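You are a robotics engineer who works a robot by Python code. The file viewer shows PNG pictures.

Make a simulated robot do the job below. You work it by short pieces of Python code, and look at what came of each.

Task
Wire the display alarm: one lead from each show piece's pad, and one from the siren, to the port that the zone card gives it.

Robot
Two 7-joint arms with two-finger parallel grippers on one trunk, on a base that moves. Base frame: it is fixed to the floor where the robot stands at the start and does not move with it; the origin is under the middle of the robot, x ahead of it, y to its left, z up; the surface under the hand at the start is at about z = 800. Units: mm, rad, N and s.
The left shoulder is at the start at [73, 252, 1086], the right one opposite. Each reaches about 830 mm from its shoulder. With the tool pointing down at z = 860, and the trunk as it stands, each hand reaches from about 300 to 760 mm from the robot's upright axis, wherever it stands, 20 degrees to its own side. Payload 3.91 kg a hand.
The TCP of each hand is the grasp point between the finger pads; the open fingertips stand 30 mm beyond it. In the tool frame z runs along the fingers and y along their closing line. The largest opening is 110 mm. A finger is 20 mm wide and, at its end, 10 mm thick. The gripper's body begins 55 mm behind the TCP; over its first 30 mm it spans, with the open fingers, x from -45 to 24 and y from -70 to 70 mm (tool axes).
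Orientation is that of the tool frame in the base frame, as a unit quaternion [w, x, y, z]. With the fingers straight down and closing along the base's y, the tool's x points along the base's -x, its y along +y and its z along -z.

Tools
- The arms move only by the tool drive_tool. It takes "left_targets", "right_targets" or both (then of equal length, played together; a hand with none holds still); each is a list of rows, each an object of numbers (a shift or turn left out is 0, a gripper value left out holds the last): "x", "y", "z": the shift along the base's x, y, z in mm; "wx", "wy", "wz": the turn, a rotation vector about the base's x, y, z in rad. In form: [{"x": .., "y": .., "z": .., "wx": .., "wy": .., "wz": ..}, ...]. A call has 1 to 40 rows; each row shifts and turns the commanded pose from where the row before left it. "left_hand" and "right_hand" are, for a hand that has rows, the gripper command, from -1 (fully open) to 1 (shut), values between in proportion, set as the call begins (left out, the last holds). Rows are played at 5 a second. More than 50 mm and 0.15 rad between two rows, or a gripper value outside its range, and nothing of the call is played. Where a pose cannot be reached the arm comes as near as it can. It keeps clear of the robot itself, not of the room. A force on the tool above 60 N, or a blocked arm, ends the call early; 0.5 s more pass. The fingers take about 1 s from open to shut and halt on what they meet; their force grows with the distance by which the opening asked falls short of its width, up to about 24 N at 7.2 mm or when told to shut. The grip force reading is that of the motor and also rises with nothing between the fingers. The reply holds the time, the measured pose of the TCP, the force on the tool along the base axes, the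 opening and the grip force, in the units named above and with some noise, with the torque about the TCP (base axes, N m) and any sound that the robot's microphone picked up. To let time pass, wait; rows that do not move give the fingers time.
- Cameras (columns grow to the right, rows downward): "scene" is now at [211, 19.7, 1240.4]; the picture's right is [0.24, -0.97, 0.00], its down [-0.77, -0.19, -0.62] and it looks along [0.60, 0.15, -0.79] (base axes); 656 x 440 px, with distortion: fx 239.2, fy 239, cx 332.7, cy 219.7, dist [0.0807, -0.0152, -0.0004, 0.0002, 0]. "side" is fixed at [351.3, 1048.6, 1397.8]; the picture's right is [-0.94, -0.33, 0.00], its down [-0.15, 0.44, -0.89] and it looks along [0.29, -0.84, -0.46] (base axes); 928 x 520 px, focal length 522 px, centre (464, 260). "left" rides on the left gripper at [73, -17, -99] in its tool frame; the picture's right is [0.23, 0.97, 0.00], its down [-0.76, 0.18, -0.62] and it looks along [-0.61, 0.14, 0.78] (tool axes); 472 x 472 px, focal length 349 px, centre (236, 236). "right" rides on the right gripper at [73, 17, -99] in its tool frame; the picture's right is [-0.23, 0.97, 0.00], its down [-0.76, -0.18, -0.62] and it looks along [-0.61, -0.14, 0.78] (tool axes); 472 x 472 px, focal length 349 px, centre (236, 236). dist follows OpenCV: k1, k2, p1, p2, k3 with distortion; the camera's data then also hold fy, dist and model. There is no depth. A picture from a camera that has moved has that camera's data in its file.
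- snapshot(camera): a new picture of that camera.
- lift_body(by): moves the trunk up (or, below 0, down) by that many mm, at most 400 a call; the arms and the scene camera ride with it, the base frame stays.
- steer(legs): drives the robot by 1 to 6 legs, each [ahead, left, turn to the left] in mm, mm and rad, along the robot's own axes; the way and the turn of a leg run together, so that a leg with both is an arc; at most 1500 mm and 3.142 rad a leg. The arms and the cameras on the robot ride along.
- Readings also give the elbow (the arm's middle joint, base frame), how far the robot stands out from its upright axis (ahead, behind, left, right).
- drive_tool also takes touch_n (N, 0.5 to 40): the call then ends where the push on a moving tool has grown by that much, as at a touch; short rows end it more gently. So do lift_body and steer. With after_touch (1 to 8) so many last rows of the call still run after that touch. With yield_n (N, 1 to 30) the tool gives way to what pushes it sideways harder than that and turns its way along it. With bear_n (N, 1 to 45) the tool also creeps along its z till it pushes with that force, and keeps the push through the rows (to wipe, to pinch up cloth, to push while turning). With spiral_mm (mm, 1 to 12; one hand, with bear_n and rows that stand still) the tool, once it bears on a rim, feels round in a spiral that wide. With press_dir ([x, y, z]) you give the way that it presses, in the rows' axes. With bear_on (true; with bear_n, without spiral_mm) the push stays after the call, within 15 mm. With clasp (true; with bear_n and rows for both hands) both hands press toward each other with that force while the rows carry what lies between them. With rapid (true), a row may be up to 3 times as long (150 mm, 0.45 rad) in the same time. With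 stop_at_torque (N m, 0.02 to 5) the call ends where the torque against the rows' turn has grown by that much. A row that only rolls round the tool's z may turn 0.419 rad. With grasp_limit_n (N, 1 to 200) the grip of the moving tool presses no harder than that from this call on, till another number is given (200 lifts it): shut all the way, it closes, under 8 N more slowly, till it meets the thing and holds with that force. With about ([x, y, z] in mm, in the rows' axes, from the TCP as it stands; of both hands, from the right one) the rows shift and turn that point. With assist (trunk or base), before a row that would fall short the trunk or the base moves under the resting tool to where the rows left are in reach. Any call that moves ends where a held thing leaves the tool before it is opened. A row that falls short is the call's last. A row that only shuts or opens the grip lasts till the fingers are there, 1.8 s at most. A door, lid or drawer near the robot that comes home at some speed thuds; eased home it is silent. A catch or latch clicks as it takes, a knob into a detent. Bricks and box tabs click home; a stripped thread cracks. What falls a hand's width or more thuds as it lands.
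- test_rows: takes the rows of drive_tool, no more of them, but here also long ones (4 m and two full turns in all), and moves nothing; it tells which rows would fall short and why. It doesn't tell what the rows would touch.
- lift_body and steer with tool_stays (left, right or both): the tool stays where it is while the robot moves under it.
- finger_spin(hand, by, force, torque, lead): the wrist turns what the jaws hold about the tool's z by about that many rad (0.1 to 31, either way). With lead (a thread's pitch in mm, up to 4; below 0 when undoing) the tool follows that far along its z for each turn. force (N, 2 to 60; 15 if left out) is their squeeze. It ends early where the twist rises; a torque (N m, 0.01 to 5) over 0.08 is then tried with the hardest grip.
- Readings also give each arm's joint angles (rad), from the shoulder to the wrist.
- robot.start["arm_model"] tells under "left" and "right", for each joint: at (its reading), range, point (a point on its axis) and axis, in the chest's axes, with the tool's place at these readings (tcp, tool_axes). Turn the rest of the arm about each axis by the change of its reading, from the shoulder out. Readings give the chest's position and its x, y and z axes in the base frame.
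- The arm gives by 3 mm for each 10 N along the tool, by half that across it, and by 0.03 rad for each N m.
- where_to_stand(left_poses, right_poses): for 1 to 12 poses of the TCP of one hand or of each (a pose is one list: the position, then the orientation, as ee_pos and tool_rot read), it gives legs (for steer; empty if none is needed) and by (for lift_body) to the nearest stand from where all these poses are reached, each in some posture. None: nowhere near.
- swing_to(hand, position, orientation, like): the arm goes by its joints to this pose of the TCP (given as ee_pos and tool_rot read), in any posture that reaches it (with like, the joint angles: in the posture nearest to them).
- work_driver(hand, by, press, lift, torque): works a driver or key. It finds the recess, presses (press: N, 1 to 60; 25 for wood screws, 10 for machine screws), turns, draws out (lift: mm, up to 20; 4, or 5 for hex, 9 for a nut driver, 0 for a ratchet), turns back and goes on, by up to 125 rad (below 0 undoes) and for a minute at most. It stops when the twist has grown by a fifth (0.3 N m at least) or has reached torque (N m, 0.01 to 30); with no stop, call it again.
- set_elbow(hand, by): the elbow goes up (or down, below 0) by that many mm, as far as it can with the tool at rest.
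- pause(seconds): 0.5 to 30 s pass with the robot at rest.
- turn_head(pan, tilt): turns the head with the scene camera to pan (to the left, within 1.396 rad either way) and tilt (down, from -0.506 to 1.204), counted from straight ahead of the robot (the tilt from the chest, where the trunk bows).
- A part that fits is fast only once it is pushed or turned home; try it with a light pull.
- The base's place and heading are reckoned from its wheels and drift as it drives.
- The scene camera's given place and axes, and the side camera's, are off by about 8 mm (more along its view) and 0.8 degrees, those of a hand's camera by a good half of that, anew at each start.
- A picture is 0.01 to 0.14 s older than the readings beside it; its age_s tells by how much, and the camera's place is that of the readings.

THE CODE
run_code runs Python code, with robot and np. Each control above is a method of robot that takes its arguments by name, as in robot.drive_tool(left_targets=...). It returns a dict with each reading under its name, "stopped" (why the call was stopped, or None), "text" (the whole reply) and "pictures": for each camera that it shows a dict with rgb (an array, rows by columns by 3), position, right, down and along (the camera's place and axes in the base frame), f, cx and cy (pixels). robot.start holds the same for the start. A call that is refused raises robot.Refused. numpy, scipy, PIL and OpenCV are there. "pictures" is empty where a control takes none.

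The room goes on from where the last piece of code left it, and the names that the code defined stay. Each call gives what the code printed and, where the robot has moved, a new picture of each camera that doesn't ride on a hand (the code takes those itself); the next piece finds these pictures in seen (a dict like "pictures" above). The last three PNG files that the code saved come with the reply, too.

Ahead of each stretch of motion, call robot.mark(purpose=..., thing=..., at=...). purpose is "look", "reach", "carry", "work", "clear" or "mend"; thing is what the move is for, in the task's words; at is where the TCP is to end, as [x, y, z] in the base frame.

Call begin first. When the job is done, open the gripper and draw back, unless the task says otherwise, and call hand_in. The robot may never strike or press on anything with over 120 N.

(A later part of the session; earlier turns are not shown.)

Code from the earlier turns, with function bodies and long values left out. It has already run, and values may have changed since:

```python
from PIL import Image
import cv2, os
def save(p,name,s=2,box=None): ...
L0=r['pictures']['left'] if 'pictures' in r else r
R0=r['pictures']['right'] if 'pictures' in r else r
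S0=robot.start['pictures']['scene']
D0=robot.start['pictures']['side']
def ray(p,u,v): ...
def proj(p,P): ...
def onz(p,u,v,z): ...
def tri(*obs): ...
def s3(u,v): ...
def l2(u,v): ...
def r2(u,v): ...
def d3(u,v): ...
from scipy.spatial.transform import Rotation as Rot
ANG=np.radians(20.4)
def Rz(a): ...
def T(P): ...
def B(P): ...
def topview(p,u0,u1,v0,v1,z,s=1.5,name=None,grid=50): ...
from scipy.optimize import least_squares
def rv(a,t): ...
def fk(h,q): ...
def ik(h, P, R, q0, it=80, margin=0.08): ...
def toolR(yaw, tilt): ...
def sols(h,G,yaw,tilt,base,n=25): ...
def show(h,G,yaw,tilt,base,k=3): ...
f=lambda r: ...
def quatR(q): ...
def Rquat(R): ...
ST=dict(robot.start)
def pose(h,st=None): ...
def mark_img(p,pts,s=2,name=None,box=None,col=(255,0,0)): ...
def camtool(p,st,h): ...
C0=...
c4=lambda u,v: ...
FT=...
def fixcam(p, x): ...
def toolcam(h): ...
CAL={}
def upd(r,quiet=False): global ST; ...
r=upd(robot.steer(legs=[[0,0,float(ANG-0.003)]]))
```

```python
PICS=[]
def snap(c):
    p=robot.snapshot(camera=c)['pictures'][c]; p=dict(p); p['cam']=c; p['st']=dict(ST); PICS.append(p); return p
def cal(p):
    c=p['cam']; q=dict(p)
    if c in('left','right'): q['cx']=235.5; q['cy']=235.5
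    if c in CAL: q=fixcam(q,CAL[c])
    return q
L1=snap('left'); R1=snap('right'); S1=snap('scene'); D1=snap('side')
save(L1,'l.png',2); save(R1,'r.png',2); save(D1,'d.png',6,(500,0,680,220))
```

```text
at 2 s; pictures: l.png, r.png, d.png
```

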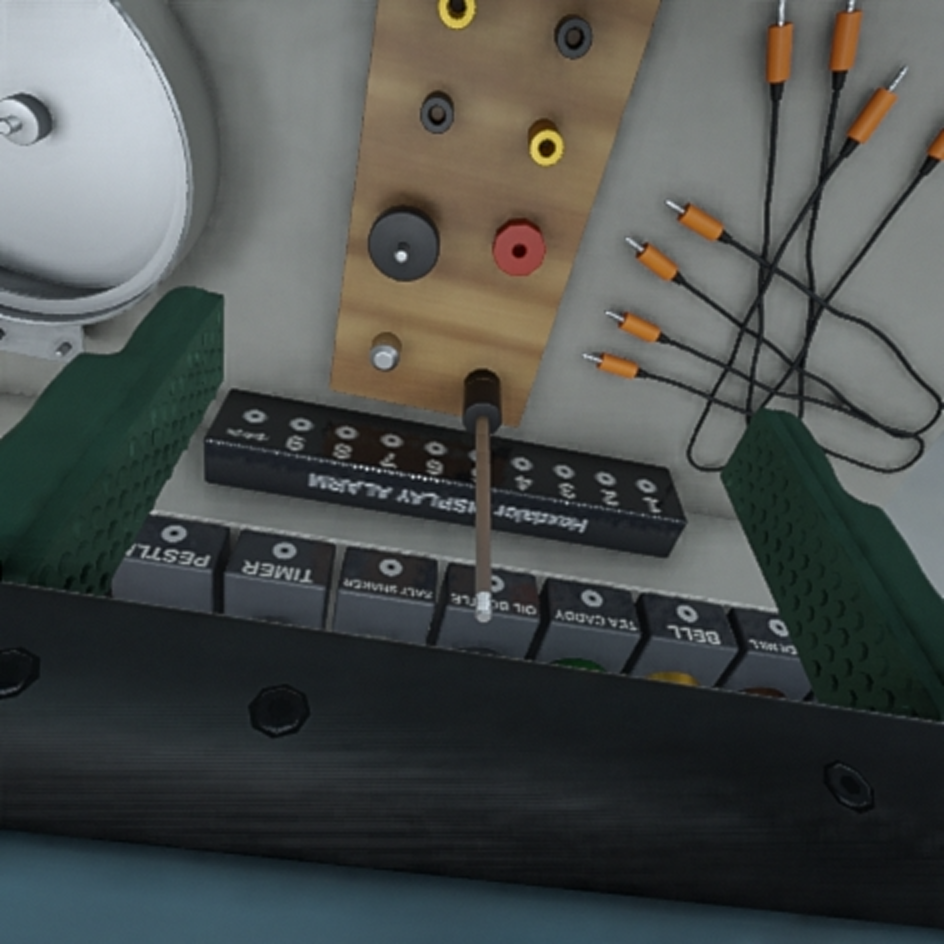

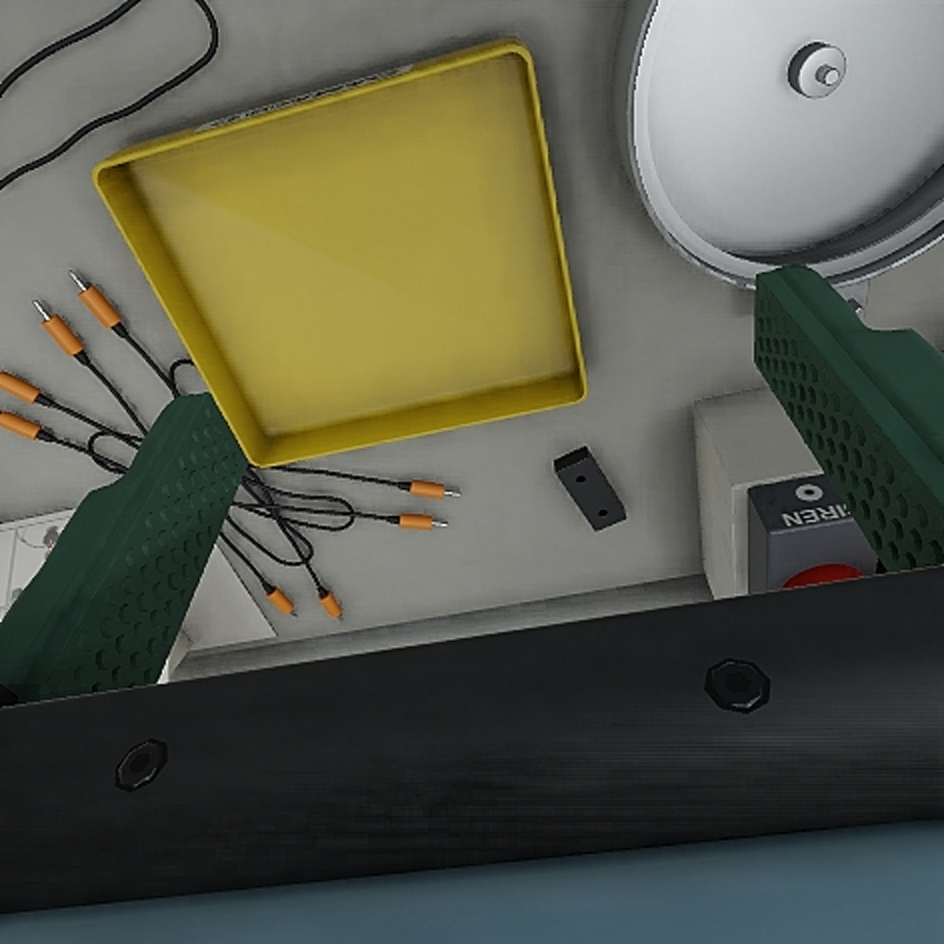

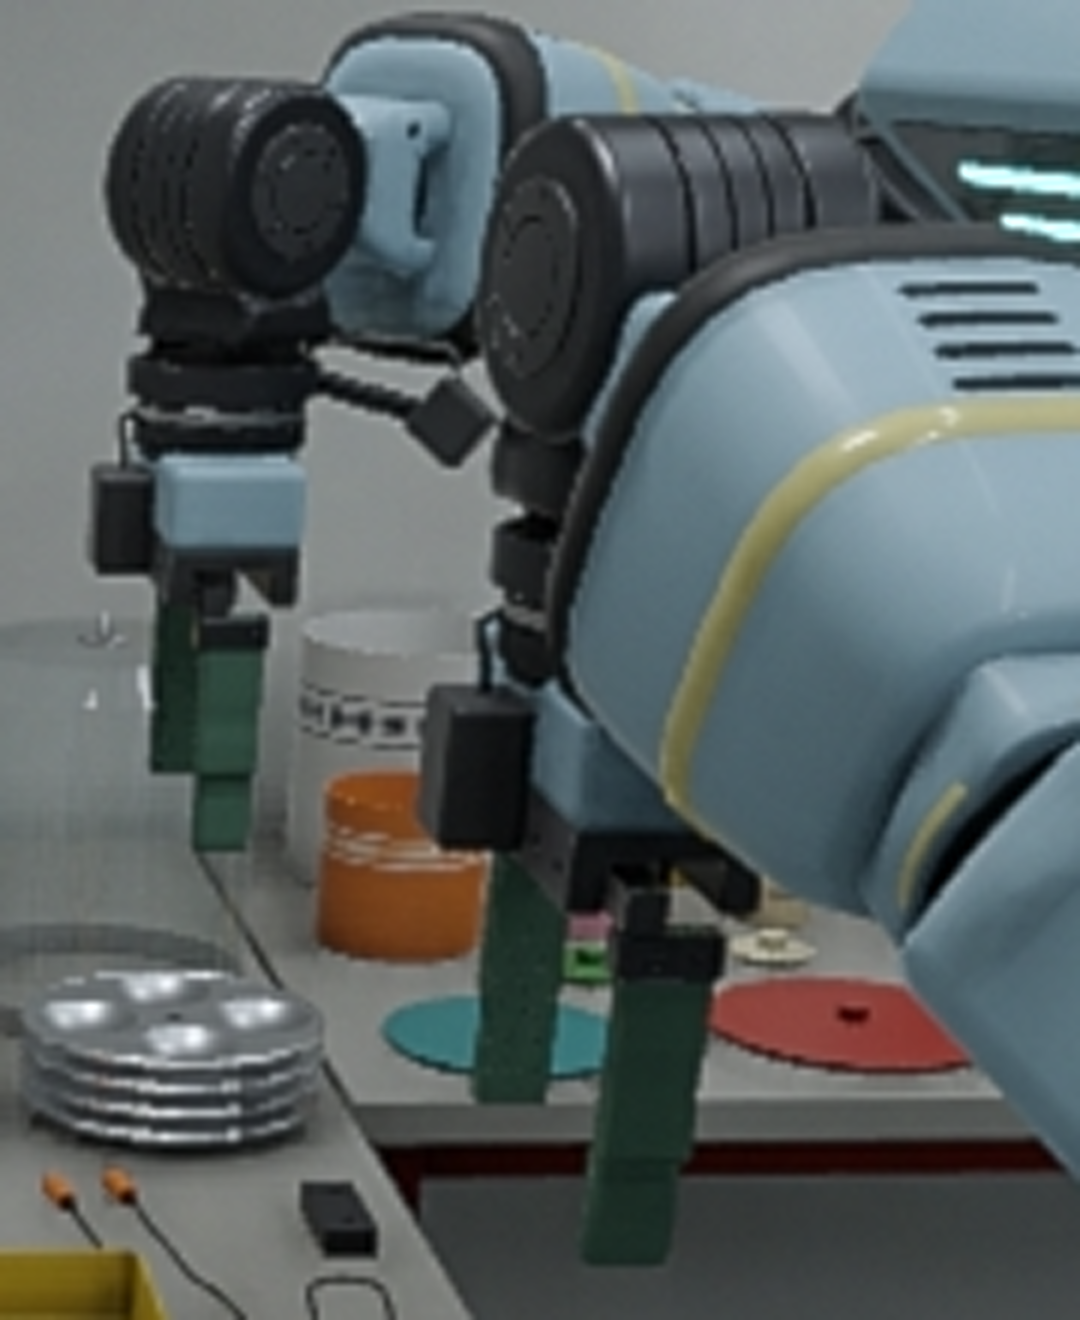

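```python
FR=np.array([0.,0.,ANG])   # base = Rz(FR[2]) table + (FR0,FR1)
def T(P): return (np.asarray(P,float)-[FR[0],FR[1],0])@Rz(FR[2])
def B(P): return np.asarray(P,float)@Rz(FR[2]).T+[FR[0],FR[1],0]
GZ=24.
def w2b(w):
    R=Rz(FR[2])@toolR(w[3],w[4]); return B(w[:3])-GZ*R[:,2],R
YAW={'left':0.,'right':0.}
def cur(h,st=None):
    P,R=pose(h,st); Rt=Rz(FR[2]).T@R
    yaw=np.degrees(np.arctan2(-Rt[0,1],Rt[1,1])); yaw+=360*round((YAW[h]-yaw)/360)
    d=Rz(np.radians(yaw)).T@Rt[:,2]
    return np.r_[T(P+GZ*R[:,2]),yaw,np.degrees(np.arctan2(d[0],-d[2]))]
def basepose():
    x,y,a=ST['robot x, y, heading']; p=T([x,y,0]); return np.array([p[0],p[1],np.degrees(a-FR[2])])
def chest(): return np.array(ST['chest axes']).T,np.array(ST['chest position'])
def armT(h,q):
    Rc,pc=chest(); p,R,pts,_=fk(h,q); return T(Rc@(p+GZ*R[:,2])+pc),T(pts@Rc.T+pc),Rz(FR[2]).T@Rc@R
print(cur('left'),cur('right'),basepose())
WR=np.array([560,92,985,25,70.]); WL=np.array([500,400,1030,-40,20.])
show('right',WR[:3],WR[3],WR[4],basepose(),6); show('left',WL[:3],WL[3],WL[4],basepose(),6)
def jpath(h,q1):
    q0=np.array(ST[h+'_joint angles'])
    for s in np.linspace(0,1,9):
        g,pts,R=armT(h,q0+s*(np.array(q1)-q0)); print(round(s,2),g.round(),'elbow',pts[3].round(),'wrist',pts[5].round())
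qR=ik('right',*(lambda R:(WR[:3]-24*R[:,2],R))(toolR(25,70)),[2.0,0.2,-1.7,1.6,0.3,-1.0,1.4])[0]; print(qR.round(2)); jpath('right',qR)
qL=ik('left',*(lambda R:(WL[:3]-24*R[:,2],R))(toolR(-40,20)),[2.2,0.9,-1.5,1.7,1.5,-1.5,0.])[0]; print(qL.round(2)); jpath('left',qL)
```

```text
[ 464.7   86.7 1118.1    0.2    0. ] [ 502.3 -337.6 1108.6    0.2   -0. ] [-0.5 -1.1  0.4]
right [560.  92. 985.] 25.0 70.0 [-0.5 -1.1  0.4] 12
     [ 2.03  0.24 -1.58  1.99  0.28 -1.34  1.48] [ 403. -302. 1058.] 0.53
     [ 1.46  0.09 -1.05  1.99  0.03 -1.43  0.86] [ 349. -256.  897.] 0.49
     [ 1.17 -0.14 -0.78  1.99 -0.15 -1.41  0.45] [ 283. -185.  834.] 0.26
     [ 1.13 -0.18 -0.75  1.99 -0.17 -1.4   0.39] [ 273. -173.  829.] 0.22
     [ 2.77 -0.05 -2.27  1.99 -2.69  1.01 -0.8 ] [ 347. -213. 1274.] 0.17
     [ 1.06 -0.25 -0.69  1.99 -0.21 -1.38  0.28] [ 253. -150.  823.] 0.15
left [ 500.  400. 1030.] -40.0 20.0 [-0.5 -1.1  0.4] 10
     [ 2.47  1.3  -1.56  1.8   1.81 -1.56 -0.17] [ 183.  565. 1127.] 0.45
     [ 0.29  2.19  0.23  1.8   2.29 -1.07 -0.43] [ 151.  519. 1271.] 0.37
     [ 0.29  2.21  0.22  1.8  -0.83  1.05  2.7 ] [ 150.  516. 1275.] 0.3
     [ 0.27  2.15  0.28  1.8  -0.89  1.1   2.74] [ 151.  525. 1261.] 0.26
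     [ 0.33  2.38  0.04  1.8   2.54 -0.93 -0.61] [ 153.  481. 1316.] 0.19
     [ 0.33  2.43 -0.    1.8  -0.53  0.9   2.48] [ 155.  470. 1325.] 0.14
[ 2.1  0.2 -1.6  2.   0.3 -1.3  1.5]
0.0 [ 503. -338. 1109.] elbow [ 226. -471. 1289.] wrist [ 503. -338. 1323.]
0.12 [ 477. -489. 1085.] elbow [ 153. -533. 1250.] wrist [ 453. -473. 1297.]
0.25 [ 447. -574. 1009.] elbow [ 109. -573. 1176.] wrist [ 414. -556. 1220.]
0.38 [ 452. -578.  912.] elbow [ 107. -585. 1087.] wrist [ 413. -566. 1122.]
0.5 [ 500. -507.  836.] elbow [ 148. -569. 1010.] wrist [ 447. -503. 1044.]
0.62 [ 569. -379.  815.] elbow [ 220. -527.  964.] wrist [ 488. -381. 1013.]
0.75 [ 619. -218.  853.] elbow [ 302. -464.  963.] wrist [ 497. -233. 1027.]
0.88 [619. -52. 924.] elbow [ 370. -386. 1003.] wrist [ 455.  -93. 1055.]
1.0 [560.  94. 986.] elbow [ 405. -299. 1072.] wrist [ 378.    8. 1059.]
[ 2.3  1.3 -1.4  1.8  1.8 -1.6 -0.1]
0.0 [ 465.   86. 1117.] elbow [ 375.  346. 1192.] wrist [ 465.   86. 1331.]
0.12 [ 430.   24. 1146.] elbow [ 364.  383. 1184.] wrist [ 480.  133. 1324.]
0.25 [ 426.   -7. 1234.] elbow [ 349.  418. 1174.] wrist [ 489.  181. 1314.]
0.38 [ 478.   18. 1332.] elbow [ 329.  451. 1165.] wrist [ 494.  229. 1303.]
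0.5 [ 571.   98. 1380.] elbow [ 306.  481. 1155.] wrist [ 493.  276. 1291.]
0.62 [ 656.  208. 1344.] elbow [ 279.  508. 1144.] wrist [ 487.  322. 1277.]
0.75 [ 681.  309. 1236.] elbow [ 250.  531. 1134.] wrist [ 477.  367. 1263.]
0.88 [ 623.  373. 1112.] elbow [ 217.  550. 1124.] wrist [ 462.  409. 1248.]
1.0 [ 499.  401. 1031.] elbow [ 182.  566. 1115.] wrist [ 442.  448. 1232.]
at 2 s; pictures: none, as the robot has not moved
```

```python
def swing(h,w,like):
    P,R=w2b(w); r=upd(robot.swing_to(hand=h,position=P.tolist(),orientation=Rquat(R),like=[float(a) for a in like])); YAW[h]=w[3]
    print(h,cur(h),np.array2string(np.array(ST[h+'_joint angles']),precision=2),T(ST[h+'_elbow']),ST['t']); return r
def ikw(h,w,q0):
    b=basepose(); R=toolR(w[3]-b[2],w[4]); P=Rz(-np.radians(b[2]))@(np.array(w[:3],float)-[b[0],b[1],0])-GZ*R[:,2]
    return ik(h,P,R,q0)
robot.mark(purpose='reach',thing='parts board before the alarm ports',at=w2b(WL)[0].tolist())
try: swing('left',WL,qL)
except robot.Refused as e: print('refused',e)
```

```text
left [ 499.5  399.1 1030.8  -39.9   20.1] [ 2.26  1.3  -1.31  1.81  1.77 -1.61 -0.15] [ 184.3  564.2 1108.8] 7.8
at 8 s; pictures: scene, side
```

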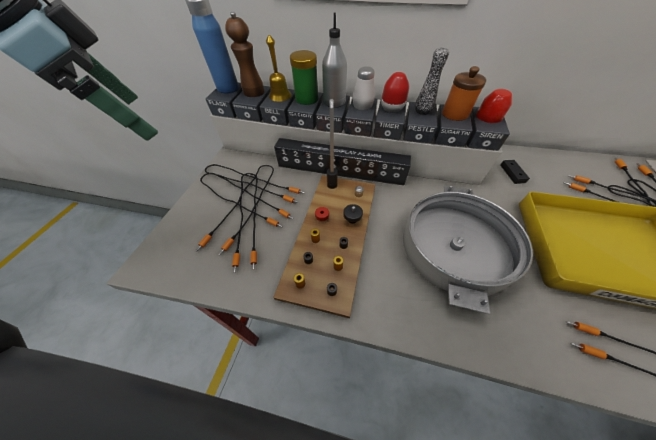

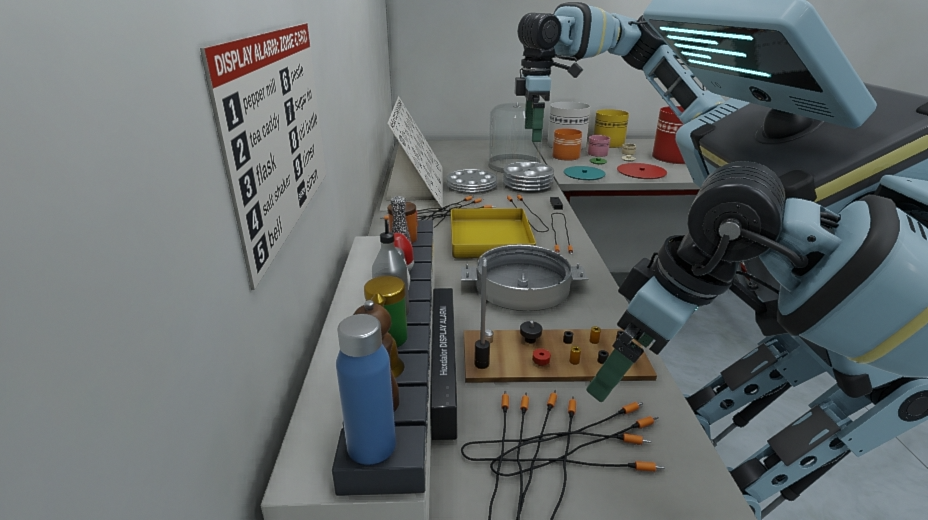

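```python
WR=np.array([520,-40,1030,15,45.])
qR,ok=ikw('right',WR,[2.3,0.6,-1.7,1.9,0.9,-1.3,1.2]); print(qR.round(2),ok); jpath('right',qR)
robot.mark(purpose='reach',thing='rod that stands before the alarm ports',at=w2b(WR)[0].tolist())
try: swing('right',WR,qR)
except robot.Refused as e: print('refused',e)
L2=snap('left'); R2=snap('right'); save(L2,'l.png',2); save(R2,'r.png',2)
```

```text
[ 2.4  0.5 -1.5  2.1  1.1 -1.4  1.4] True
0.0 [ 502. -337. 1109.] elbow [ 225. -471. 1289.] wrist [ 502. -338. 1323.]
0.12 [ 467. -458. 1106.] elbow [ 148. -527. 1263.] wrist [ 443. -455. 1319.]
0.25 [ 437. -523. 1059.] elbow [ 100. -565. 1201.] wrist [ 399. -531. 1269.]
0.38 [ 439. -522.  994.] elbow [  93. -584. 1125.] wrist [ 391. -549. 1201.]
0.5 [ 474. -461.  946.] elbow [ 131. -580. 1060.] wrist [ 418. -507. 1147.]
0.62 [ 519. -357.  938.] elbow [ 200. -556. 1027.] wrist [ 452. -414. 1133.]
0.75 [ 546. -237.  964.] elbow [ 277. -513. 1038.] wrist [ 463. -295. 1152.]
0.88 [ 543. -125. 1003.] elbow [ 339. -455. 1091.] wrist [ 432. -175. 1179.]
1.0 [ 520.  -41. 1032.] elbow [ 367. -388. 1172.] wrist [ 373.  -80. 1183.]
right [ 518.9  -39.8 1031.    15.2   45.2] [ 2.33  0.51 -1.48  2.15  1.06 -1.49  1.41] [ 373.4 -386.4 1157.4] 13.5
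at 14 s; pictures: scene, side, l.png, r.png
```

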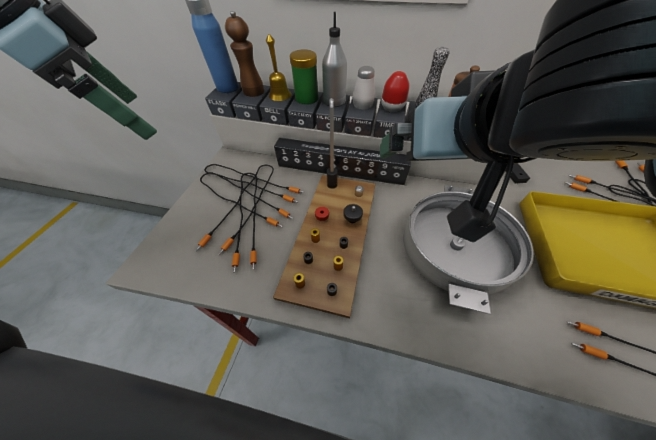

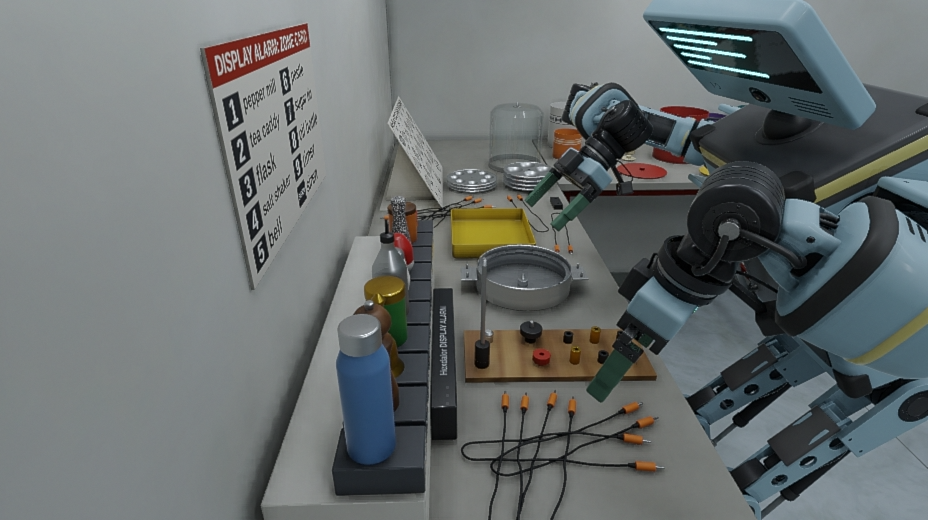

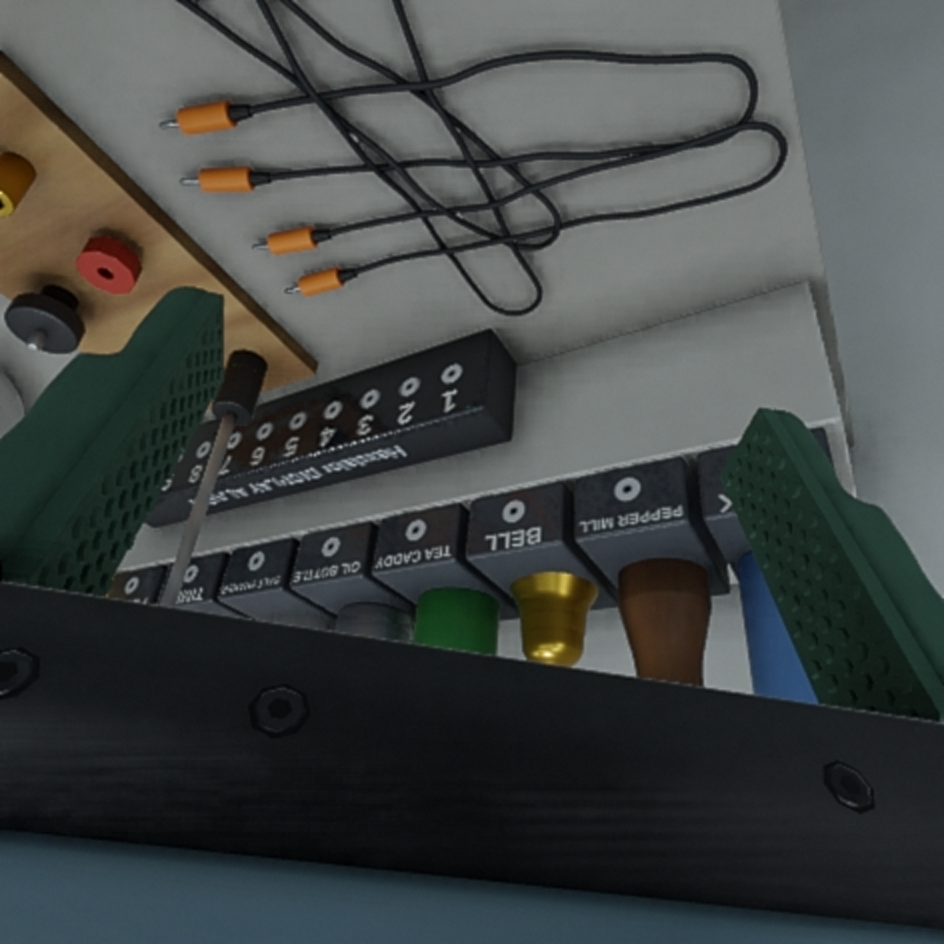

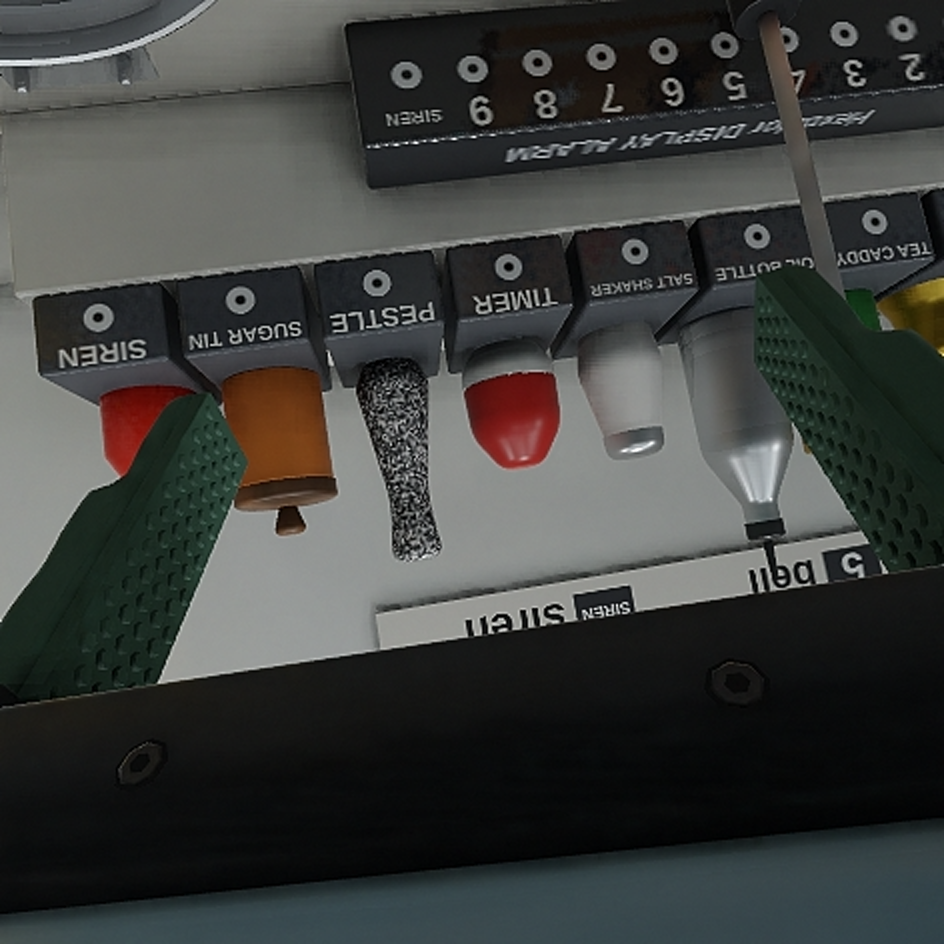

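```python
from scipy import ndimage as ndi
PADS=['flask','pepper mill','bell','tea caddy','oil bottle','salt shaker','timer','pestle','sugar tin','siren']
LAY=np.array([700,282,33.4,826,741,447,70,915.])
def sock(k,lay=None):
    lay=LAY if lay is None else lay
    if isinstance(k,str): return np.array([lay[4],lay[5]-lay[6]*PADS.index(k),lay[7]])
    return np.array([lay[0],lay[1]-lay[2]*(k-1),lay[3]])
SOCKS=list(range(1,11))+PADS
def patch(q,c,half,s=4):
    a=np.arange(-half*s,half*s+1)/s; Z,V=np.meshgrid(c[2]-a,c[1]-a,indexing='ij')
    P=B(np.stack([np.full(V.size,c[0]),V.ravel(),Z.ravel()],1))
    uv=proj(q,P).reshape(V.shape+(2,)).astype(np.float32)
    return cv2.remap(q['rgb'],uv[...,0],uv[...,1],cv2.INTER_CUBIC,borderValue=(0,90,0))
RO,RI=7.0,2.4
def ringfind(p,c,search=8,s=4):
    q=cal(p); 
    if (B(c)-q['position'])@q['along']<20: return None
    uv=proj(q,B(c)); H,W=p['rgb'].shape[:2]
    if not(6<uv[0]<W-6 and 6<uv[1]<H-6): return None
    th=9; im=patch(q,c,search+th,s).astype(np.float32).min(2)
    a=np.arange(-th*s,th*s+1)/s; r=np.hypot(*np.meshgrid(a,a)); t=((r<RO)&(r>RI)).astype(np.float32)
    t=cv2.GaussianBlur(t,(0,0),0.7*s)
    m=cv2.matchTemplate(im,t,cv2.TM_CCOEFF_NORMED); i,j=np.unravel_index(m.argmax(),m.shape)
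    if not(0<i<m.shape[0]-1 and 0<j<m.shape[1]-1): return None
    di=0.5*(m[i-1,j]-m[i+1,j])/(m[i-1,j]-2*m[i,j]+m[i+1,j]); dj=0.5*(m[i,j-1]-m[i,j+1])/(m[i,j-1]-2*m[i,j]+m[i,j+1])
    d=np.array([0,search-(j+dj)/s,search-(i+di)/s])
    return proj(q,B(c+d)),float(m[i,j]),d
CAL['scene']=np.zeros(6)
L0=dict(L0,cam='left'); S0=dict(S0,cam='scene')
OBS=[]
def addobs(p,stand,search=12,thr=0.8,ks=None,verbose=True):
    out=[]
    for k in (ks or SOCKS):
        r=ringfind(p,sock(k),search)
        if r and r[1]>thr: out.append((k,r))
    if verbose: print(p['cam'],[(k,round(r[1],2),r[2][1:].round(1).tolist()) for k,r in out])
    if stand is not None: OBS.append(dict(p=p,stand=stand,o=[(k,r[0]) for k,r in out]))
    return out
for p,s in((L0,0),(S0,0),(L1,1),(R1,1),(S1,1),(L2,1),(R2,1)): addobs(p,s,thr=0.8 if p['cam']!='scene' else 0.7)
Image.fromarray(np.hstack([patch(cal(R2),sock(k),20,6) for k in (10,9,'siren','pestle')])).save('p.png')
```

```text
left [(5, 0.93, [-6.2, -8.8]), (7, 0.96, [-6.2, -8.0]), (8, 0.93, [-6.3, -7.3]), (9, 0.96, [-5.9, -6.9]), (10, 0.94, [-5.7, -6.4]), ('timer', 0.95, [-9.0, -9.4]), ('pestle', 0.95, [-10.4, -8.7]), ('sugar tin', 0.95, [-11.3, -8.1])]
scene [(1, 0.92, [-3.2, -3.0]), (2, 0.94, [-3.4, -2.3]), (3, 0.92, [-3.6, -1.4]), (4, 0.95, [-3.5, -0.8]), (5, 0.86, [-3.7, 0.4]), (6, 0.94, [-3.6, 0.6]), (7, 0.94, [-3.4, 1.8]), (8, 0.95, [-3.2, 2.4]), (9, 0.95, [-2.8, 3.5]), (10, 0.95, [-2.3, 4.1]), ('flask', 0.93, [10.2, -7.8]), ('pepper mill', 0.94, [6.8, -6.6]), ('bell', 0.94, [3.7, -5.1]), ('tea caddy', 0.95, [0.9, -3.9]), ('oil bottle', 0.85, [-1.9, -2.5]), ('salt shaker', 0.96, [-3.2, -1.2]), ('timer', 0.96, [-4.8, 0.2]), ('pestle', 0.96, [-5.8, 1.5]), ('sugar tin', 0.96, [-6.4, 2.8]), ('siren', 0.96, [-6.7, 4.2])]
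left [(7, 0.95, [-5.8, -11.8]), (8, 0.95, [-5.8, -11.2]), (9, 0.95, [-5.4, -10.5]), (10, 0.95, [-5.0, -9.8]), ('pestle', 0.94, [-9.6, -11.6])]
right [('siren', 0.93, [-1.1, -9.8])]
scene [(1, 0.92, [-2.9, -1.7]), (2, 0.92, [-3.2, -1.2]), (3, 0.93, [-3.4, -0.3]), (4, 0.94, [-3.4, 0.5]), (5, 0.71, [-3.6, 0.8]), (6, 0.94, [-3.5, 1.6]), (7, 0.93, [-3.1, 2.6]), (8, 0.94, [-2.8, 3.2]), (9, 0.94, [-2.2, 4.3]), (10, 0.95, [-1.8, 4.8]), ('flask', 0.93, [10.8, -6.1]), ('pepper mill', 0.93, [6.9, -4.8]), ('bell', 0.94, [3.6, -3.6]), ('tea caddy', 0.94, [0.7, -2.6]), ('oil bottle', 0.75, [-0.8, -1.4]), ('salt shaker', 0.96, [-3.5, -0.3]), ('timer', 0.96, [-4.7, 0.9]), ('pestle', 0.96, [-5.6, 2.1]), ('sugar tin', 0.96, [-6.0, 3.3]), ('siren', 0.96, [-5.9, 4.4])]
left [(2, 0.94, [6.6, -9.4]), (3, 0.95, [7.1, -8.6]), (4, 0.95, [7.9, -7.8]), (5, 0.94, [8.7, -6.9]), (6, 0.95, [9.8, -6.2]), (7, 0.95, [10.9, -5.3])]
right [(2, 0.92, [2.0, -6.6]), (3, 0.91, [1.0, -6.3]), (5, 0.91, [-0.4, -5.6]), (6, 0.92, [-0.9, -5.3]), (7, 0.92, [-1.2, -5.0]), (8, 0.93, [-1.5, -4.7]), (9, 0.93, [-1.6, -4.3]), (10, 0.93, [-1.6, -4.1]), ('tea caddy', 0.89, [4.1, -6.4]), ('oil bottle', 0.91, [0.7, -6.2]), ('salt shaker', 0.91, [-2.3, -5.9]), ('timer', 0.92, [-4.6, -5.7]), ('pestle', 0.9, [-6.4, -5.5]), ('sugar tin', 0.93, [-7.7, -5.1]), ('siren', 0.94, [-8.5, -4.9])]
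at 14 s; pictures: p.png
```

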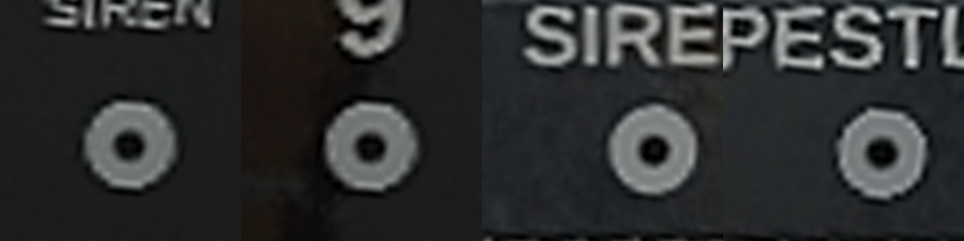

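```python
RO,RI=7.5,2.5
OBS=[]
for p,s in((L0,0),(S0,0),(L1,1),(R1,1),(S1,1),(L2,1),(R2,1)): addobs(p,s,16,thr=0.85,verbose=False)
STANDS={0:FR.copy(),1:FR.copy()}
EXTRA=[]   # more residual functions
def base_p(p):
    q=dict(p)
    if p['cam'] in('left','right'): q['cx']=235.5; q['cy']=235.5
    return q
def BA(ref=1,verbose=True):
    global LAY,FR
    ss=sorted(STANDS); cams=['left','right','scene']; n=len(OBS)
    x0=np.r_[LAY,np.concatenate([CAL[c] for c in cams]),np.concatenate([STANDS[s] for s in ss]),np.zeros(6*n)]
    def un(x):
        return x[:8],{c:x[8+6*i:14+6*i] for i,c in enumerate(cams)},{s:x[26+3*i:29+3*i] for i,s in enumerate(ss)},x[26+3*len(ss):].reshape(n,6)
    def res(x,split=False):
        lay,C,S,E=un(x); out=[]; per=[]
        for o,e in zip(OBS,E):
            q=fixcam(fixcam(base_p(o['p']),C[o['p']['cam']]),e); f=S[o['stand']]
            P=np.array([sock(k,lay) for k,_ in o['o']])@Rz(f[2]).T+[f[0],f[1],0]
            d=proj(q,P)-np.array([uv for _,uv in o['o']]); per.append(d); out+= [d.ravel()/0.25,e[:3]/0.5,e[3:]/0.0015]
        for h in('left','right'):
            p=fixcam(toolcam(h),C[h]); out+=[np.concatenate([(proj(p,a)-b)/1.2 for a,b in FT[h]]),C[h][:3]/4,C[h][3:]/0.006]
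        out+=[C['scene'][:3]/7,C['scene'][3:]/0.012,S[ref][:2]/0.01,(S[0]-S[1])/[3,3,0.005]]
        for fn in EXTRA: out.append(fn(lay,C,S))
        return per if split else np.concatenate(out)
    s=least_squares(res,x0,x_scale='jac',loss='soft_l1',f_scale=2); lay,C,S,E=un(s.x)
    LAY=lay.copy(); CAL.update({k:v.copy() for k,v in C.items()}); STANDS.update({k:v.copy() for k,v in S.items()})
    if verbose:
        cov=np.linalg.inv(s.jac.T@s.jac); sd=np.sqrt(np.diag(cov))
        print('LAY',np.array2string(LAY,precision=2),'sd',np.array2string(sd[:8],precision=2))
        for i,c in enumerate(cams): print(c,CAL[c][:3],np.array2string(np.degrees(CAL[c][3:]),precision=2),'sd',sd[8+6*i:11+6*i])
        for k in ss: print('stand',k,STANDS[k][:2],round(np.degrees(STANDS[k][2]),2))
        print('rms',[round(float(np.sqrt((d**2).mean())),2) for d in res(s.x,True)],'cost',round(s.cost,1))
BA(); FR=STANDS[1].copy()
```

```text
LAY [701.22 276.09  33.5  815.96 741.21 447.94  71.88 904.79] sd [1.52 2.4  0.12 1.57 1.49 2.83 0.26 1.44]
left [-4.7 -6.4  2.7] [-0.15 -0.2   0.31] sd [0.5 0.6 0.6]
right [ 1.1 -2.7  5.6] [-0.12 -0.93  0.26] sd [0.7 0.7 0.6]
scene [-5.9 -2.7  0. ] [-0.96  0.41  1.  ] sd [1.8 3.  1.3]
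stand 0 [3.7 2.4] 20.54
stand 1 [ 0. -0.] 20.72
rms [0.1, 0.05, 0.23, 0.2, 0.1, 0.22, 0.07] cost 91.0
at 14 s; pictures: none, as the robot has not moved
```

```python
def o2(p,u,v,s=2): return (cal(p),(u+.5)/s-.5,(v+.5)/s-.5)
f=lambda r:(T(r[0]).round(1),r[1])
def orange(p):
    a=p['rgb'].astype(np.float32); r,g,b=a[...,0],a[...,1],a[...,2]
    m=(r>90)&(r>1.35*g)&(g>1.35*b)&(r<2.4*g)
    lab,n=ndi.label(m); out=[]
    for i in range(1,n+1):
        y,x=np.nonzero(lab==i)
        if len(x)>12: out.append((x.mean(),y.mean(),len(x)))
    return out
print([np.round(o,1).tolist() for o in orange(L1)]); print([np.round(o,1).tolist() for o in orange(L2)])
def near(p,u,v):
    o=min(orange(p),key=lambda o:np.hypot(o[0]-u/2,o[1]-v/2)); return (cal(p),o[0],o[1])
for a,b in [((701,222),(204,117)),((657,261),(225,180)),((640,326),(290,240)),((618,366),(320,281))]: print(f(tri(near(L1,*a),near(L2,*b))))
print('box corner bottom',f(tri(o2(L1,669,467),o2(L2,491,330))),'top',f(tri(o2(L1,686,520),o2(L2,484,407))))
print('board corner',f(tri(o2(L1,518,428),o2(L2,316,374))))
print('holder top',f(tri(o2(L1,483,417),o2(L2,231,413),o2(R2,766,15))))
print('rod top',f(tri(o2(L1,483,614),o2(S1,331.5,100.5,1))))
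print('red',f(tri(o2(L1,519,251),o2(L2,106,272))),'knob stud',f(tri(o2(L1,401,256),o2(L2,32,348))))
print('siren, sugar', f(tri(o2(R1,580,479),o2(S1,508,165,1))))
def gam(p,g=0.6):
    q=dict(p); q['rgb']=np.clip(255*(p['rgb']/255.)**g,0,255).astype(np.uint8); return q
save(gam(L2),'l.png',8,(80,160,170,240)); save(gam(R2),'r.png',8,(340,0,440,60))
```

```text
[[422.3, 19.8, 330.0], [389.3, 26.1, 310.0], [435.7, 57.4, 278.0], [468.7, 73.7, 65.0], [350.5, 111.2, 215.0], [328.7, 131.1, 192.0], [319.9, 163.7, 166.0], [308.8, 182.5, 153.0]]
[[101.5, 59.0, 332.0], [112.2, 89.6, 283.0], [144.9, 120.1, 227.0], [38.5, 135.2, 21.0], [159.4, 140.6, 192.0], [65.7, 143.8, 16.0]]
(array([501.8, 230.9, 810.9]), [0.0, 0.0])
(array([531.1, 215. , 810. ]), [0.1, 0.1])
(array([575.5, 220.4, 810.7]), [0.3, 0.3])
(array([606.2, 216. , 810.5]), [0.2, 0.2])
box corner bottom (array([685.9, 288.1, 806.6]), [0.4, 0.4]) top (array([686.7, 287.3, 866.5]), [0.1, 0.1])
board corner (array([670.9, 161.5, 812.9]), [0.2, 0.2])
holder top (array([641.4, 125.2, 854.5]), [2.3, 1.1, 1.8])
rod top (array([ 642.4,  126.1, 1017.5]), [0.9, 0.9])
red (array([536.5, 124.8, 830. ]), [0.5, 0.5]) knob stud (array([545.8,  57.4, 853.6]), [0.9, 0.9])
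siren, sugar (array([ 808.6, -320. ,  790. ]), [13.9, 13.9])
at 14 s; pictures: l.png, r.png
```

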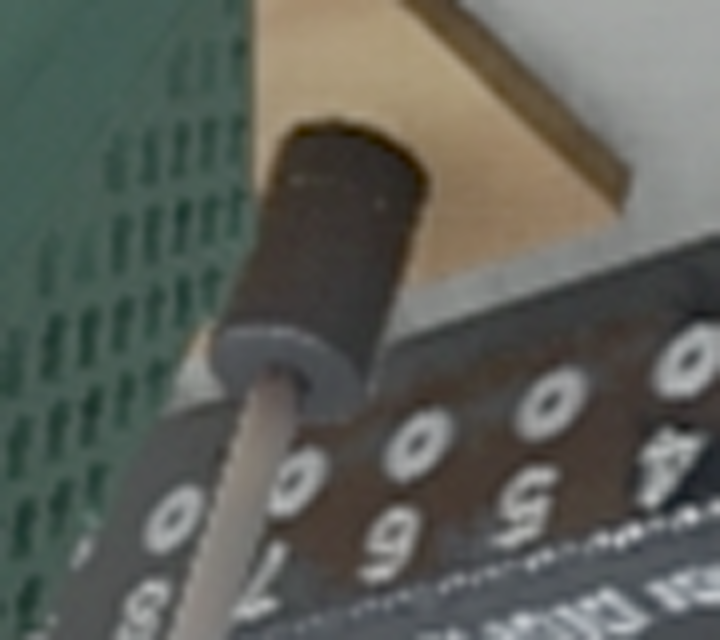

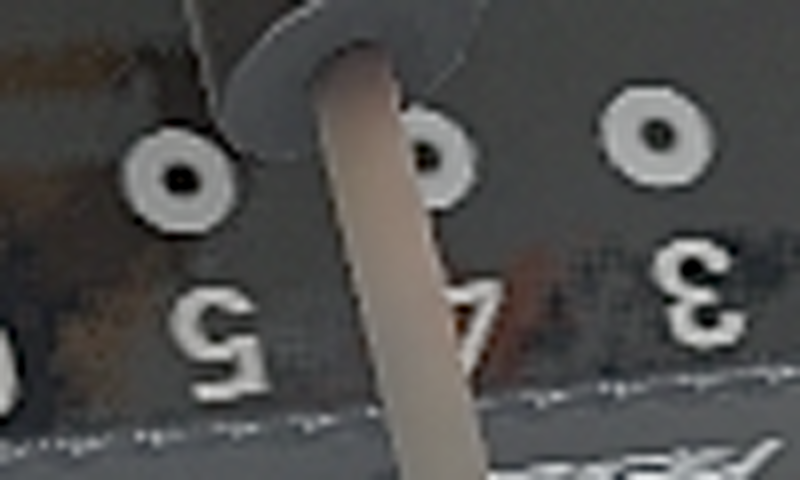

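```python
print('p1',f(tri(o2(L1,646,485),o2(L2,451,373))),'p2',f(tri(o2(L1,606,478),o2(L2,409,386),o2(R2,902,28))),'bell',f(tri(o2(L1,686,613),o2(L2,513,510))))
for o in OBS: print(o['p']['cam'],[(k,(uv*2).round().astype(int).tolist()) for k,uv in o['o']][:6])
```

```text
p1 (array([685.2, 262.9, 834.7]), [0.5, 0.5]) p2 (array([688.6, 230. , 831.2]), [3.0, 1.0, 2.5]) bell (array([725.4, 290.8, 917.4]), [1.4, 1.4])
left [(5, [831, 415]), (7, [736, 426]), (8, [690, 431]), (9, [644, 436]), (10, [598, 441]), ('timer', [681, 559])]
scene [(1, [352, 357]), (2, [381, 355]), (3, [409, 352]), (4, [437, 350]), (5, [465, 348]), (6, [492, 346])]
left [(1, [645, 485]), (2, [605, 478]), (3, [563, 471]), (4, [521, 463]), (6, [435, 448]), (7, [391, 440])]
right [('siren', [808, 492])]
scene [(1, [570, 317]), (2, [593, 320]), (3, [617, 324]), (4, [641, 327]), (6, [690, 335]), (7, [714, 338])]
left [(2, [451, 373]), (3, [409, 386]), (4, [369, 398]), (5, [332, 409]), (6, [297, 420]), (7, [263, 430])]
right [(2, [902, 28]), (3, [843, 33]), (5, [724, 44]), (6, [663, 50]), (7, [600, 56]), (8, [537, 62])]
at 14 s; pictures: none, as the robot has not moved
```

```python
LAY=np.array([687,264,32.5,832,726,432,70,918.]); OBS=[]
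for p,s in((L0,0),(S0,0),(L1,1),(R1,1),(S1,1),(L2,1),(R2,1)):
    FR=STANDS[s].copy(); addobs(p,s,13,thr=0.85)
BA(); FR=STANDS[1].copy()
```

```text
left [(3, 0.95, [-2.7, 1.9]), (5, 0.95, [-2.3, 2.1]), (7, 0.95, [-1.5, 2.0]), (8, 0.96, [-1.2, 2.3]), (9, 0.97, [-0.6, 2.2]), (10, 0.96, [-0.1, 2.3]), ('timer', 0.99, [-0.4, 0.5]), ('pestle', 0.99, [0.6, 0.4]), ('sugar tin', 0.99, [1.9, 0.3]), ('siren', 0.99, [3.3, 0.3])]
scene [(1, 0.94, [4.2, -3.3]), (2, 0.95, [4.4, -3.4]), (3, 0.95, [4.3, -3.3]), (4, 0.95, [4.5, -3.5]), (5, 0.85, [4.3, -3.2]), (6, 0.95, [4.2, -3.6]), (7, 0.94, [4.3, -3.2]), (8, 0.95, [4.2, -3.5]), (9, 0.96, [4.2, -3.2]), (10, 0.97, [4.3, -3.4]), ('flask', 0.97, [3.6, -2.8]), ('pepper mill', 0.98, [3.8, -3.0]), ('bell', 0.97, [3.9, -2.9]), ('tea caddy', 0.98, [4.0, -3.1]), ('salt shaker', 0.98, [4.4, -3.2]), ('timer', 0.98, [4.5, -3.3]), ('pestle', 0.98, [4.7, -3.4]), ('sugar tin', 0.98, [5.0, -3.3]), ('siren', 0.97, [5.3, -3.4])]
left [(1, 0.96, [-0.3, 1.8]), (2, 0.97, [0.1, 1.8]), (3, 0.96, [0.5, 2.0]), (4, 0.96, [0.9, 1.9]), (6, 0.96, [1.9, 1.9]), (7, 0.96, [2.7, 2.0]), (8, 0.96, [3.3, 2.0]), (9, 0.97, [4.2, 2.0]), (10, 0.97, [5.0, 2.1]), ('pepper mill', 0.95, [-1.2, 0.7]), ('bell', 0.99, [-0.4, 0.5]), ('tea caddy', 0.99, [0.3, 0.2]), ('salt shaker', 0.99, [2.5, -0.1]), ('timer', 0.98, [4.0, -0.4]), ('pestle', 0.99, [5.8, -0.5])]
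right [('siren', 0.93, [-1.0, -0.4])]
scene [(1, 0.94, [2.6, -3.6]), (2, 0.93, [2.6, -3.7]), (3, 0.94, [2.6, -3.6]), (4, 0.95, [2.7, -3.4]), (6, 0.95, [2.5, -3.7]), (7, 0.94, [2.6, -3.5]), (8, 0.95, [2.6, -3.5]), (9, 0.94, [2.7, -3.1]), (10, 0.97, [2.6, -3.3]), ('flask', 0.96, [2.5, -3.5]), ('pepper mill', 0.96, [2.5, -3.4]), ('bell', 0.97, [2.6, -3.4]), ('tea caddy', 0.98, [2.7, -3.4]), ('salt shaker', 0.98, [3.0, -3.4]), ('timer', 0.98, [3.3, -3.3]), ('pestle', 0.98, [3.5, -3.2]), ('sugar tin', 0.98, [3.8, -3.1]), ('siren', 0.98, [4.2, -3.0])]
left [(1, 0.98, [-2.4, 0.6]), (2, 0.97, [-1.3, 1.0]), (3, 0.97, [-0.1, 1.4]), (4, 0.96, [1.2, 1.9]), (5, 0.96, [2.6, 2.2]), (6, 0.95, [4.0, 2.7]), (7, 0.86, [5.8, 3.1]), (8, 0.95, [7.2, 3.4]), ('pepper mill', 0.99, [-3.7, -2.4]), ('bell', 0.98, [-2.1, -1.9]), ('tea caddy', 0.99, [-0.1, -1.5]), ('oil bottle', 0.98, [2.4, -0.9]), ('salt shaker', 0.98, [5.2, -0.5]), ('timer', 0.89, [8.5, 0.0]), ('pestle', 0.96, [12.1, 0.6])]
right [(2, 0.95, [-6.0, 0.3]), (3, 0.93, [-5.3, 0.2]), (5, 0.92, [-3.7, -0.0]), (6, 0.94, [-2.9, -0.2]), (7, 0.94, [-2.1, -0.3]), (8, 0.94, [-1.5, -0.4]), (9, 0.94, [-0.8, -0.5]), (10, 0.93, [-0.1, -0.6]), ('tea caddy', 0.94, [-5.6, -2.0]), ('oil bottle', 0.93, [-3.8, -2.2]), ('salt shaker', 0.93, [-2.2, -2.4]), ('timer', 0.94, [-0.6, -2.6]), ('pestle', 0.91, [0.8, -2.7]), ('sugar tin', 0.93, [2.2, -2.9]), ('siren', 0.94, [3.5, -3.0])]
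LAY [686.7  253.02  31.92 830.82 726.52 419.06  68.82 914.57] sd [0.86 1.39 0.05 0.86 0.76 1.48 0.11 0.86]
left [-3.3 -5.1  2.6] [ 0.42 -0.65 -0.03] sd [0.4 0.5 0.6]
right [-1.1 -2.1  5.2] [ 0.07 -0.16  0.13] sd [0.5 0.6 0.5]
scene [ 1.9 -1.9  8. ] [-0.71  0.18  0.59] sd [1.4 2.7 1.2]
stand 0 [ 1.2 -0.6] 21.03
stand 1 [-0. -0.] 21.3
rms [0.04, 0.04, 0.05, 0.02, 0.03, 0.07, 0.03] cost 17.5
at 14 s; pictures: none, as the robot has not moved
```

```python
for a,b in [((701,222),(204,117)),((657,261),(225,180)),((640,326),(290,240)),((618,366),(320,281))]: print(f(tri(near(L1,*a),near(L2,*b))))
print('box corner bottom',f(tri(o2(L1,669,467),o2(L2,491,330))),'top',f(tri(o2(L1,686,520),o2(L2,484,407))))
print('board corner',f(tri(o2(L1,518,428),o2(L2,316,374))))
print('holder top',f(tri(o2(L1,483,417),o2(L2,231,413),o2(R2,769,15))))
print('rod top',f(tri(o2(L1,483,614),o2(S1,331.5,100.5,1))))
print('red',f(tri(o2(L1,519,251),o2(L2,106,272))),'knob stud',f(tri(o2(L1,401,256),o2(L2,32,348))))
print('tray',[T(onz(*o2(R1,*a),840)).round() for a in [(95,172),(527,40),(587,400),(255,468)]])
print('tray floor',[T(onz(*o2(R1,*a),803)).round() for a in [(125,167),(563,370),(262,435)]])
print('board',[T(onz(*o2(S1,*a,1),812)).round() for a in [(274,297),(350,316),(375,183)]],'edge',[T(onz(*o2(S1,*a,1),802)).round() for a in [(108,283),(350,335),(640,416)]])
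def gap2cmd(g): return float(np.clip(1-2*g/110.,-1,1))
def plan(w0,wps,v=42.,wd=7.5,blend=1.0,n=None,times=None):
    W=np.array([w0]+[np.array(w,float) for w in wps]); 
    d=np.diff(W,axis=0)
    if times is None:
        ang=np.hypot(d[:,3],d[:,4]); c=np.maximum(np.maximum((np.linalg.norm(d[:,:3],axis=1)+GZ*np.radians(ang)*0.7)/v,ang/wd),1e-3)
    else: c=np.array(times,float)
    s=np.r_[0,np.cumsum(c)]; tot=s[-1]+2*blend
    N=int(np.ceil(tot)) if n is None else n
    ts=np.linspace(-blend,s[-1]+blend,N+1)[1:]; k=np.linspace(-1,1,21); kw=1-np.abs(k)+1e-3; kw/=kw.sum()
    return np.array([[ (np.interp(t+k*blend,s,W[:,j])*kw).sum() for j in range(5)] for t in ts])
def torows(h,path):
    P,R=pose(h); w0=cur(h); P0,R0=w2b(w0); E=Rot.from_matrix(R@R0.T).as_rotvec(); rows=[]; N=len(path)
    for i,w in enumerate(path):
        P1,R1_=w2b(w); R1_=Rot.from_rotvec(E*max(0,1-(i+1)/min(N,3))).as_matrix()@R1_
        dw=Rot.from_matrix(R1_@R.T).as_rotvec(); dp=P1-P; P,R=P1,R1_
        rows.append(dict(x=float(dp[0]),y=float(dp[1]),z=float(dp[2]),wx=float(dw[0]),wy=float(dw[1]),wz=float(dw[2])))
    return rows
def brief():
    for h in('left','right'):
        print(' ',h,cur(h),'open',ST[h+'_opening'],'F',np.array(ST[h+'_ft_force'])@Rz(FR[2]),'q',np.array2string(np.array(ST[h+'_joint angles']),precision=2),'elb',T(ST[h+'_elbow']).round())
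def sounds(r):
    for l in r['text'].split('\n'):
        if not any(l.startswith(k) for k in('t:','left_','right_','trunk','robot x','stands','chest','head')): print('  >',l)
def go(left=None,right=None,lg=None,rg=None,test=False,v=42.,blend=1.0,hold=0,show_=True,**kw):
    ws={h:w for h,w in(('left',left),('right',right)) if w is not None}
    ws={h:(w if np.ndim(w)==2 else [w]) for h,w in ws.items()}
    n=max(len(plan(cur(h),w,v=v,blend=blend)) for h,w in ws.items())
    paths={h:plan(cur(h),w,v=v,blend=blend,n=n) for h,w in ws.items()}
    a={h+'_targets':torows(h,p)+[dict(x=0.)]*hold for h,p in paths.items()}
    if test:
        r=robot.test_rows(**a); print(n,'rows:',r['text']); return r
    if lg is not None: a['left_hand']=gap2cmd(lg)
    if rg is not None: a['right_hand']=gap2cmd(rg)
    r=upd(robot.drive_tool(**a,**kw)); sounds(r)
    for h,w in ws.items(): YAW[h]=w[-1][3]
    if show_: brief()
    return r
def mark(purpose,thing,w): robot.mark(purpose=purpose,thing=thing,at=[round(float(a),1) for a in w2b(w)[0]])
brief()
```

```text
(array([501.7, 222.9, 807.9]), [0.1, 0.1])
(array([530.9, 206.5, 807.1]), [0.2, 0.2])
(array([575.6, 211.6, 807.4]), [0.3, 0.3])
(array([606.4, 206.9, 807. ]), [0.1, 0.1])
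box corner bottom (array([687.5, 278.4, 801.6]), [0.8, 0.8]) top (array([688.5, 278. , 862.4]), [0.8, 0.8])
board corner (array([670.5, 151.5, 809.5]), [0.3, 0.3])
holder top (array([638.5, 118.1, 855.2]), [1.1, 0.7, 0.6])
rod top (array([ 642.5,  116.7, 1016.2]), [1.0, 1.0])
red (array([535.2, 116.3, 828.3]), [0.1, 0.1]) knob stud (array([543.8,  48.9, 852.8]), [0.5, 0.5])
tray [array([ 479., -546.,  840.]), array([ 475., -314.,  840.]), array([ 682., -314.,  840.]), array([ 682., -549.,  840.])]
tray floor [array([ 486., -549.,  803.]), array([ 678., -326.,  803.]), array([ 679., -552.,  803.])]
board [array([341., 153., 812.]), array([339.,  16., 812.]), array([667.,  11., 812.])] edge [array([309., 457., 802.]), array([313.,  11., 802.]), array([ 310., -375.,  802.])]
  left [ 506.1  391.4 1030.8  -40.8   20.1] open 110.4 F [ 0.2  0.6 -0.2] q [ 2.23  1.3  -1.27  1.8   1.76 -1.62 -0.15] elb [ 194.  563. 1107.]
  right [ 518.3  -47.9 1031.    14.3   45.2] open 110.3 F [ 0.4 -0.1  0. ] q [ 2.33  0.51 -1.48  2.15  1.06 -1.49  1.41] elb [ 367. -392. 1157.]
at 14 s; pictures: none, as the robot has not moved
```

```python
def dirv(yaw): return np.array([np.cos(np.radians(yaw)),np.sin(np.radians(yaw)),0,0,0])
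ROD=np.array([640,117,925,25,70.])
pre=ROD-45*dirv(25)
mark('reach','rod that stands before the alarm ports',ROD)
go(right=[pre-40*dirv(25)+[0,0,25,0,-5],pre],test=True)
r=go(right=[pre-40*dirv(25)+[0,0,25,0,-5],pre],rg=36)
R3=snap('right'); save(R3,'r.png',2); L3=snap('left'); save(L3,'l.png',2)
```

```text
8 rows: every row is in reach
  > right joints allow a turn about the tool's z of: [2.618, -2.094]
  left [ 506.   391.3 1030.9  -40.8   20.1] open 110.4 F [ 0.9  0.5 -0.5] q [ 2.23  1.3  -1.27  1.81  1.76 -1.62 -0.15] elb [ 194.  563. 1112.]
  right [601.1  97.9 924.4  24.9  69.6] open 36.3 F [-0.4 -0.3 -0.9] q [ 2.01  0.19 -1.74  1.8   0.18 -1.15  1.59] elb [ 399. -289. 1050.]
at 16 s; pictures: scene, side, r.png, l.png
```

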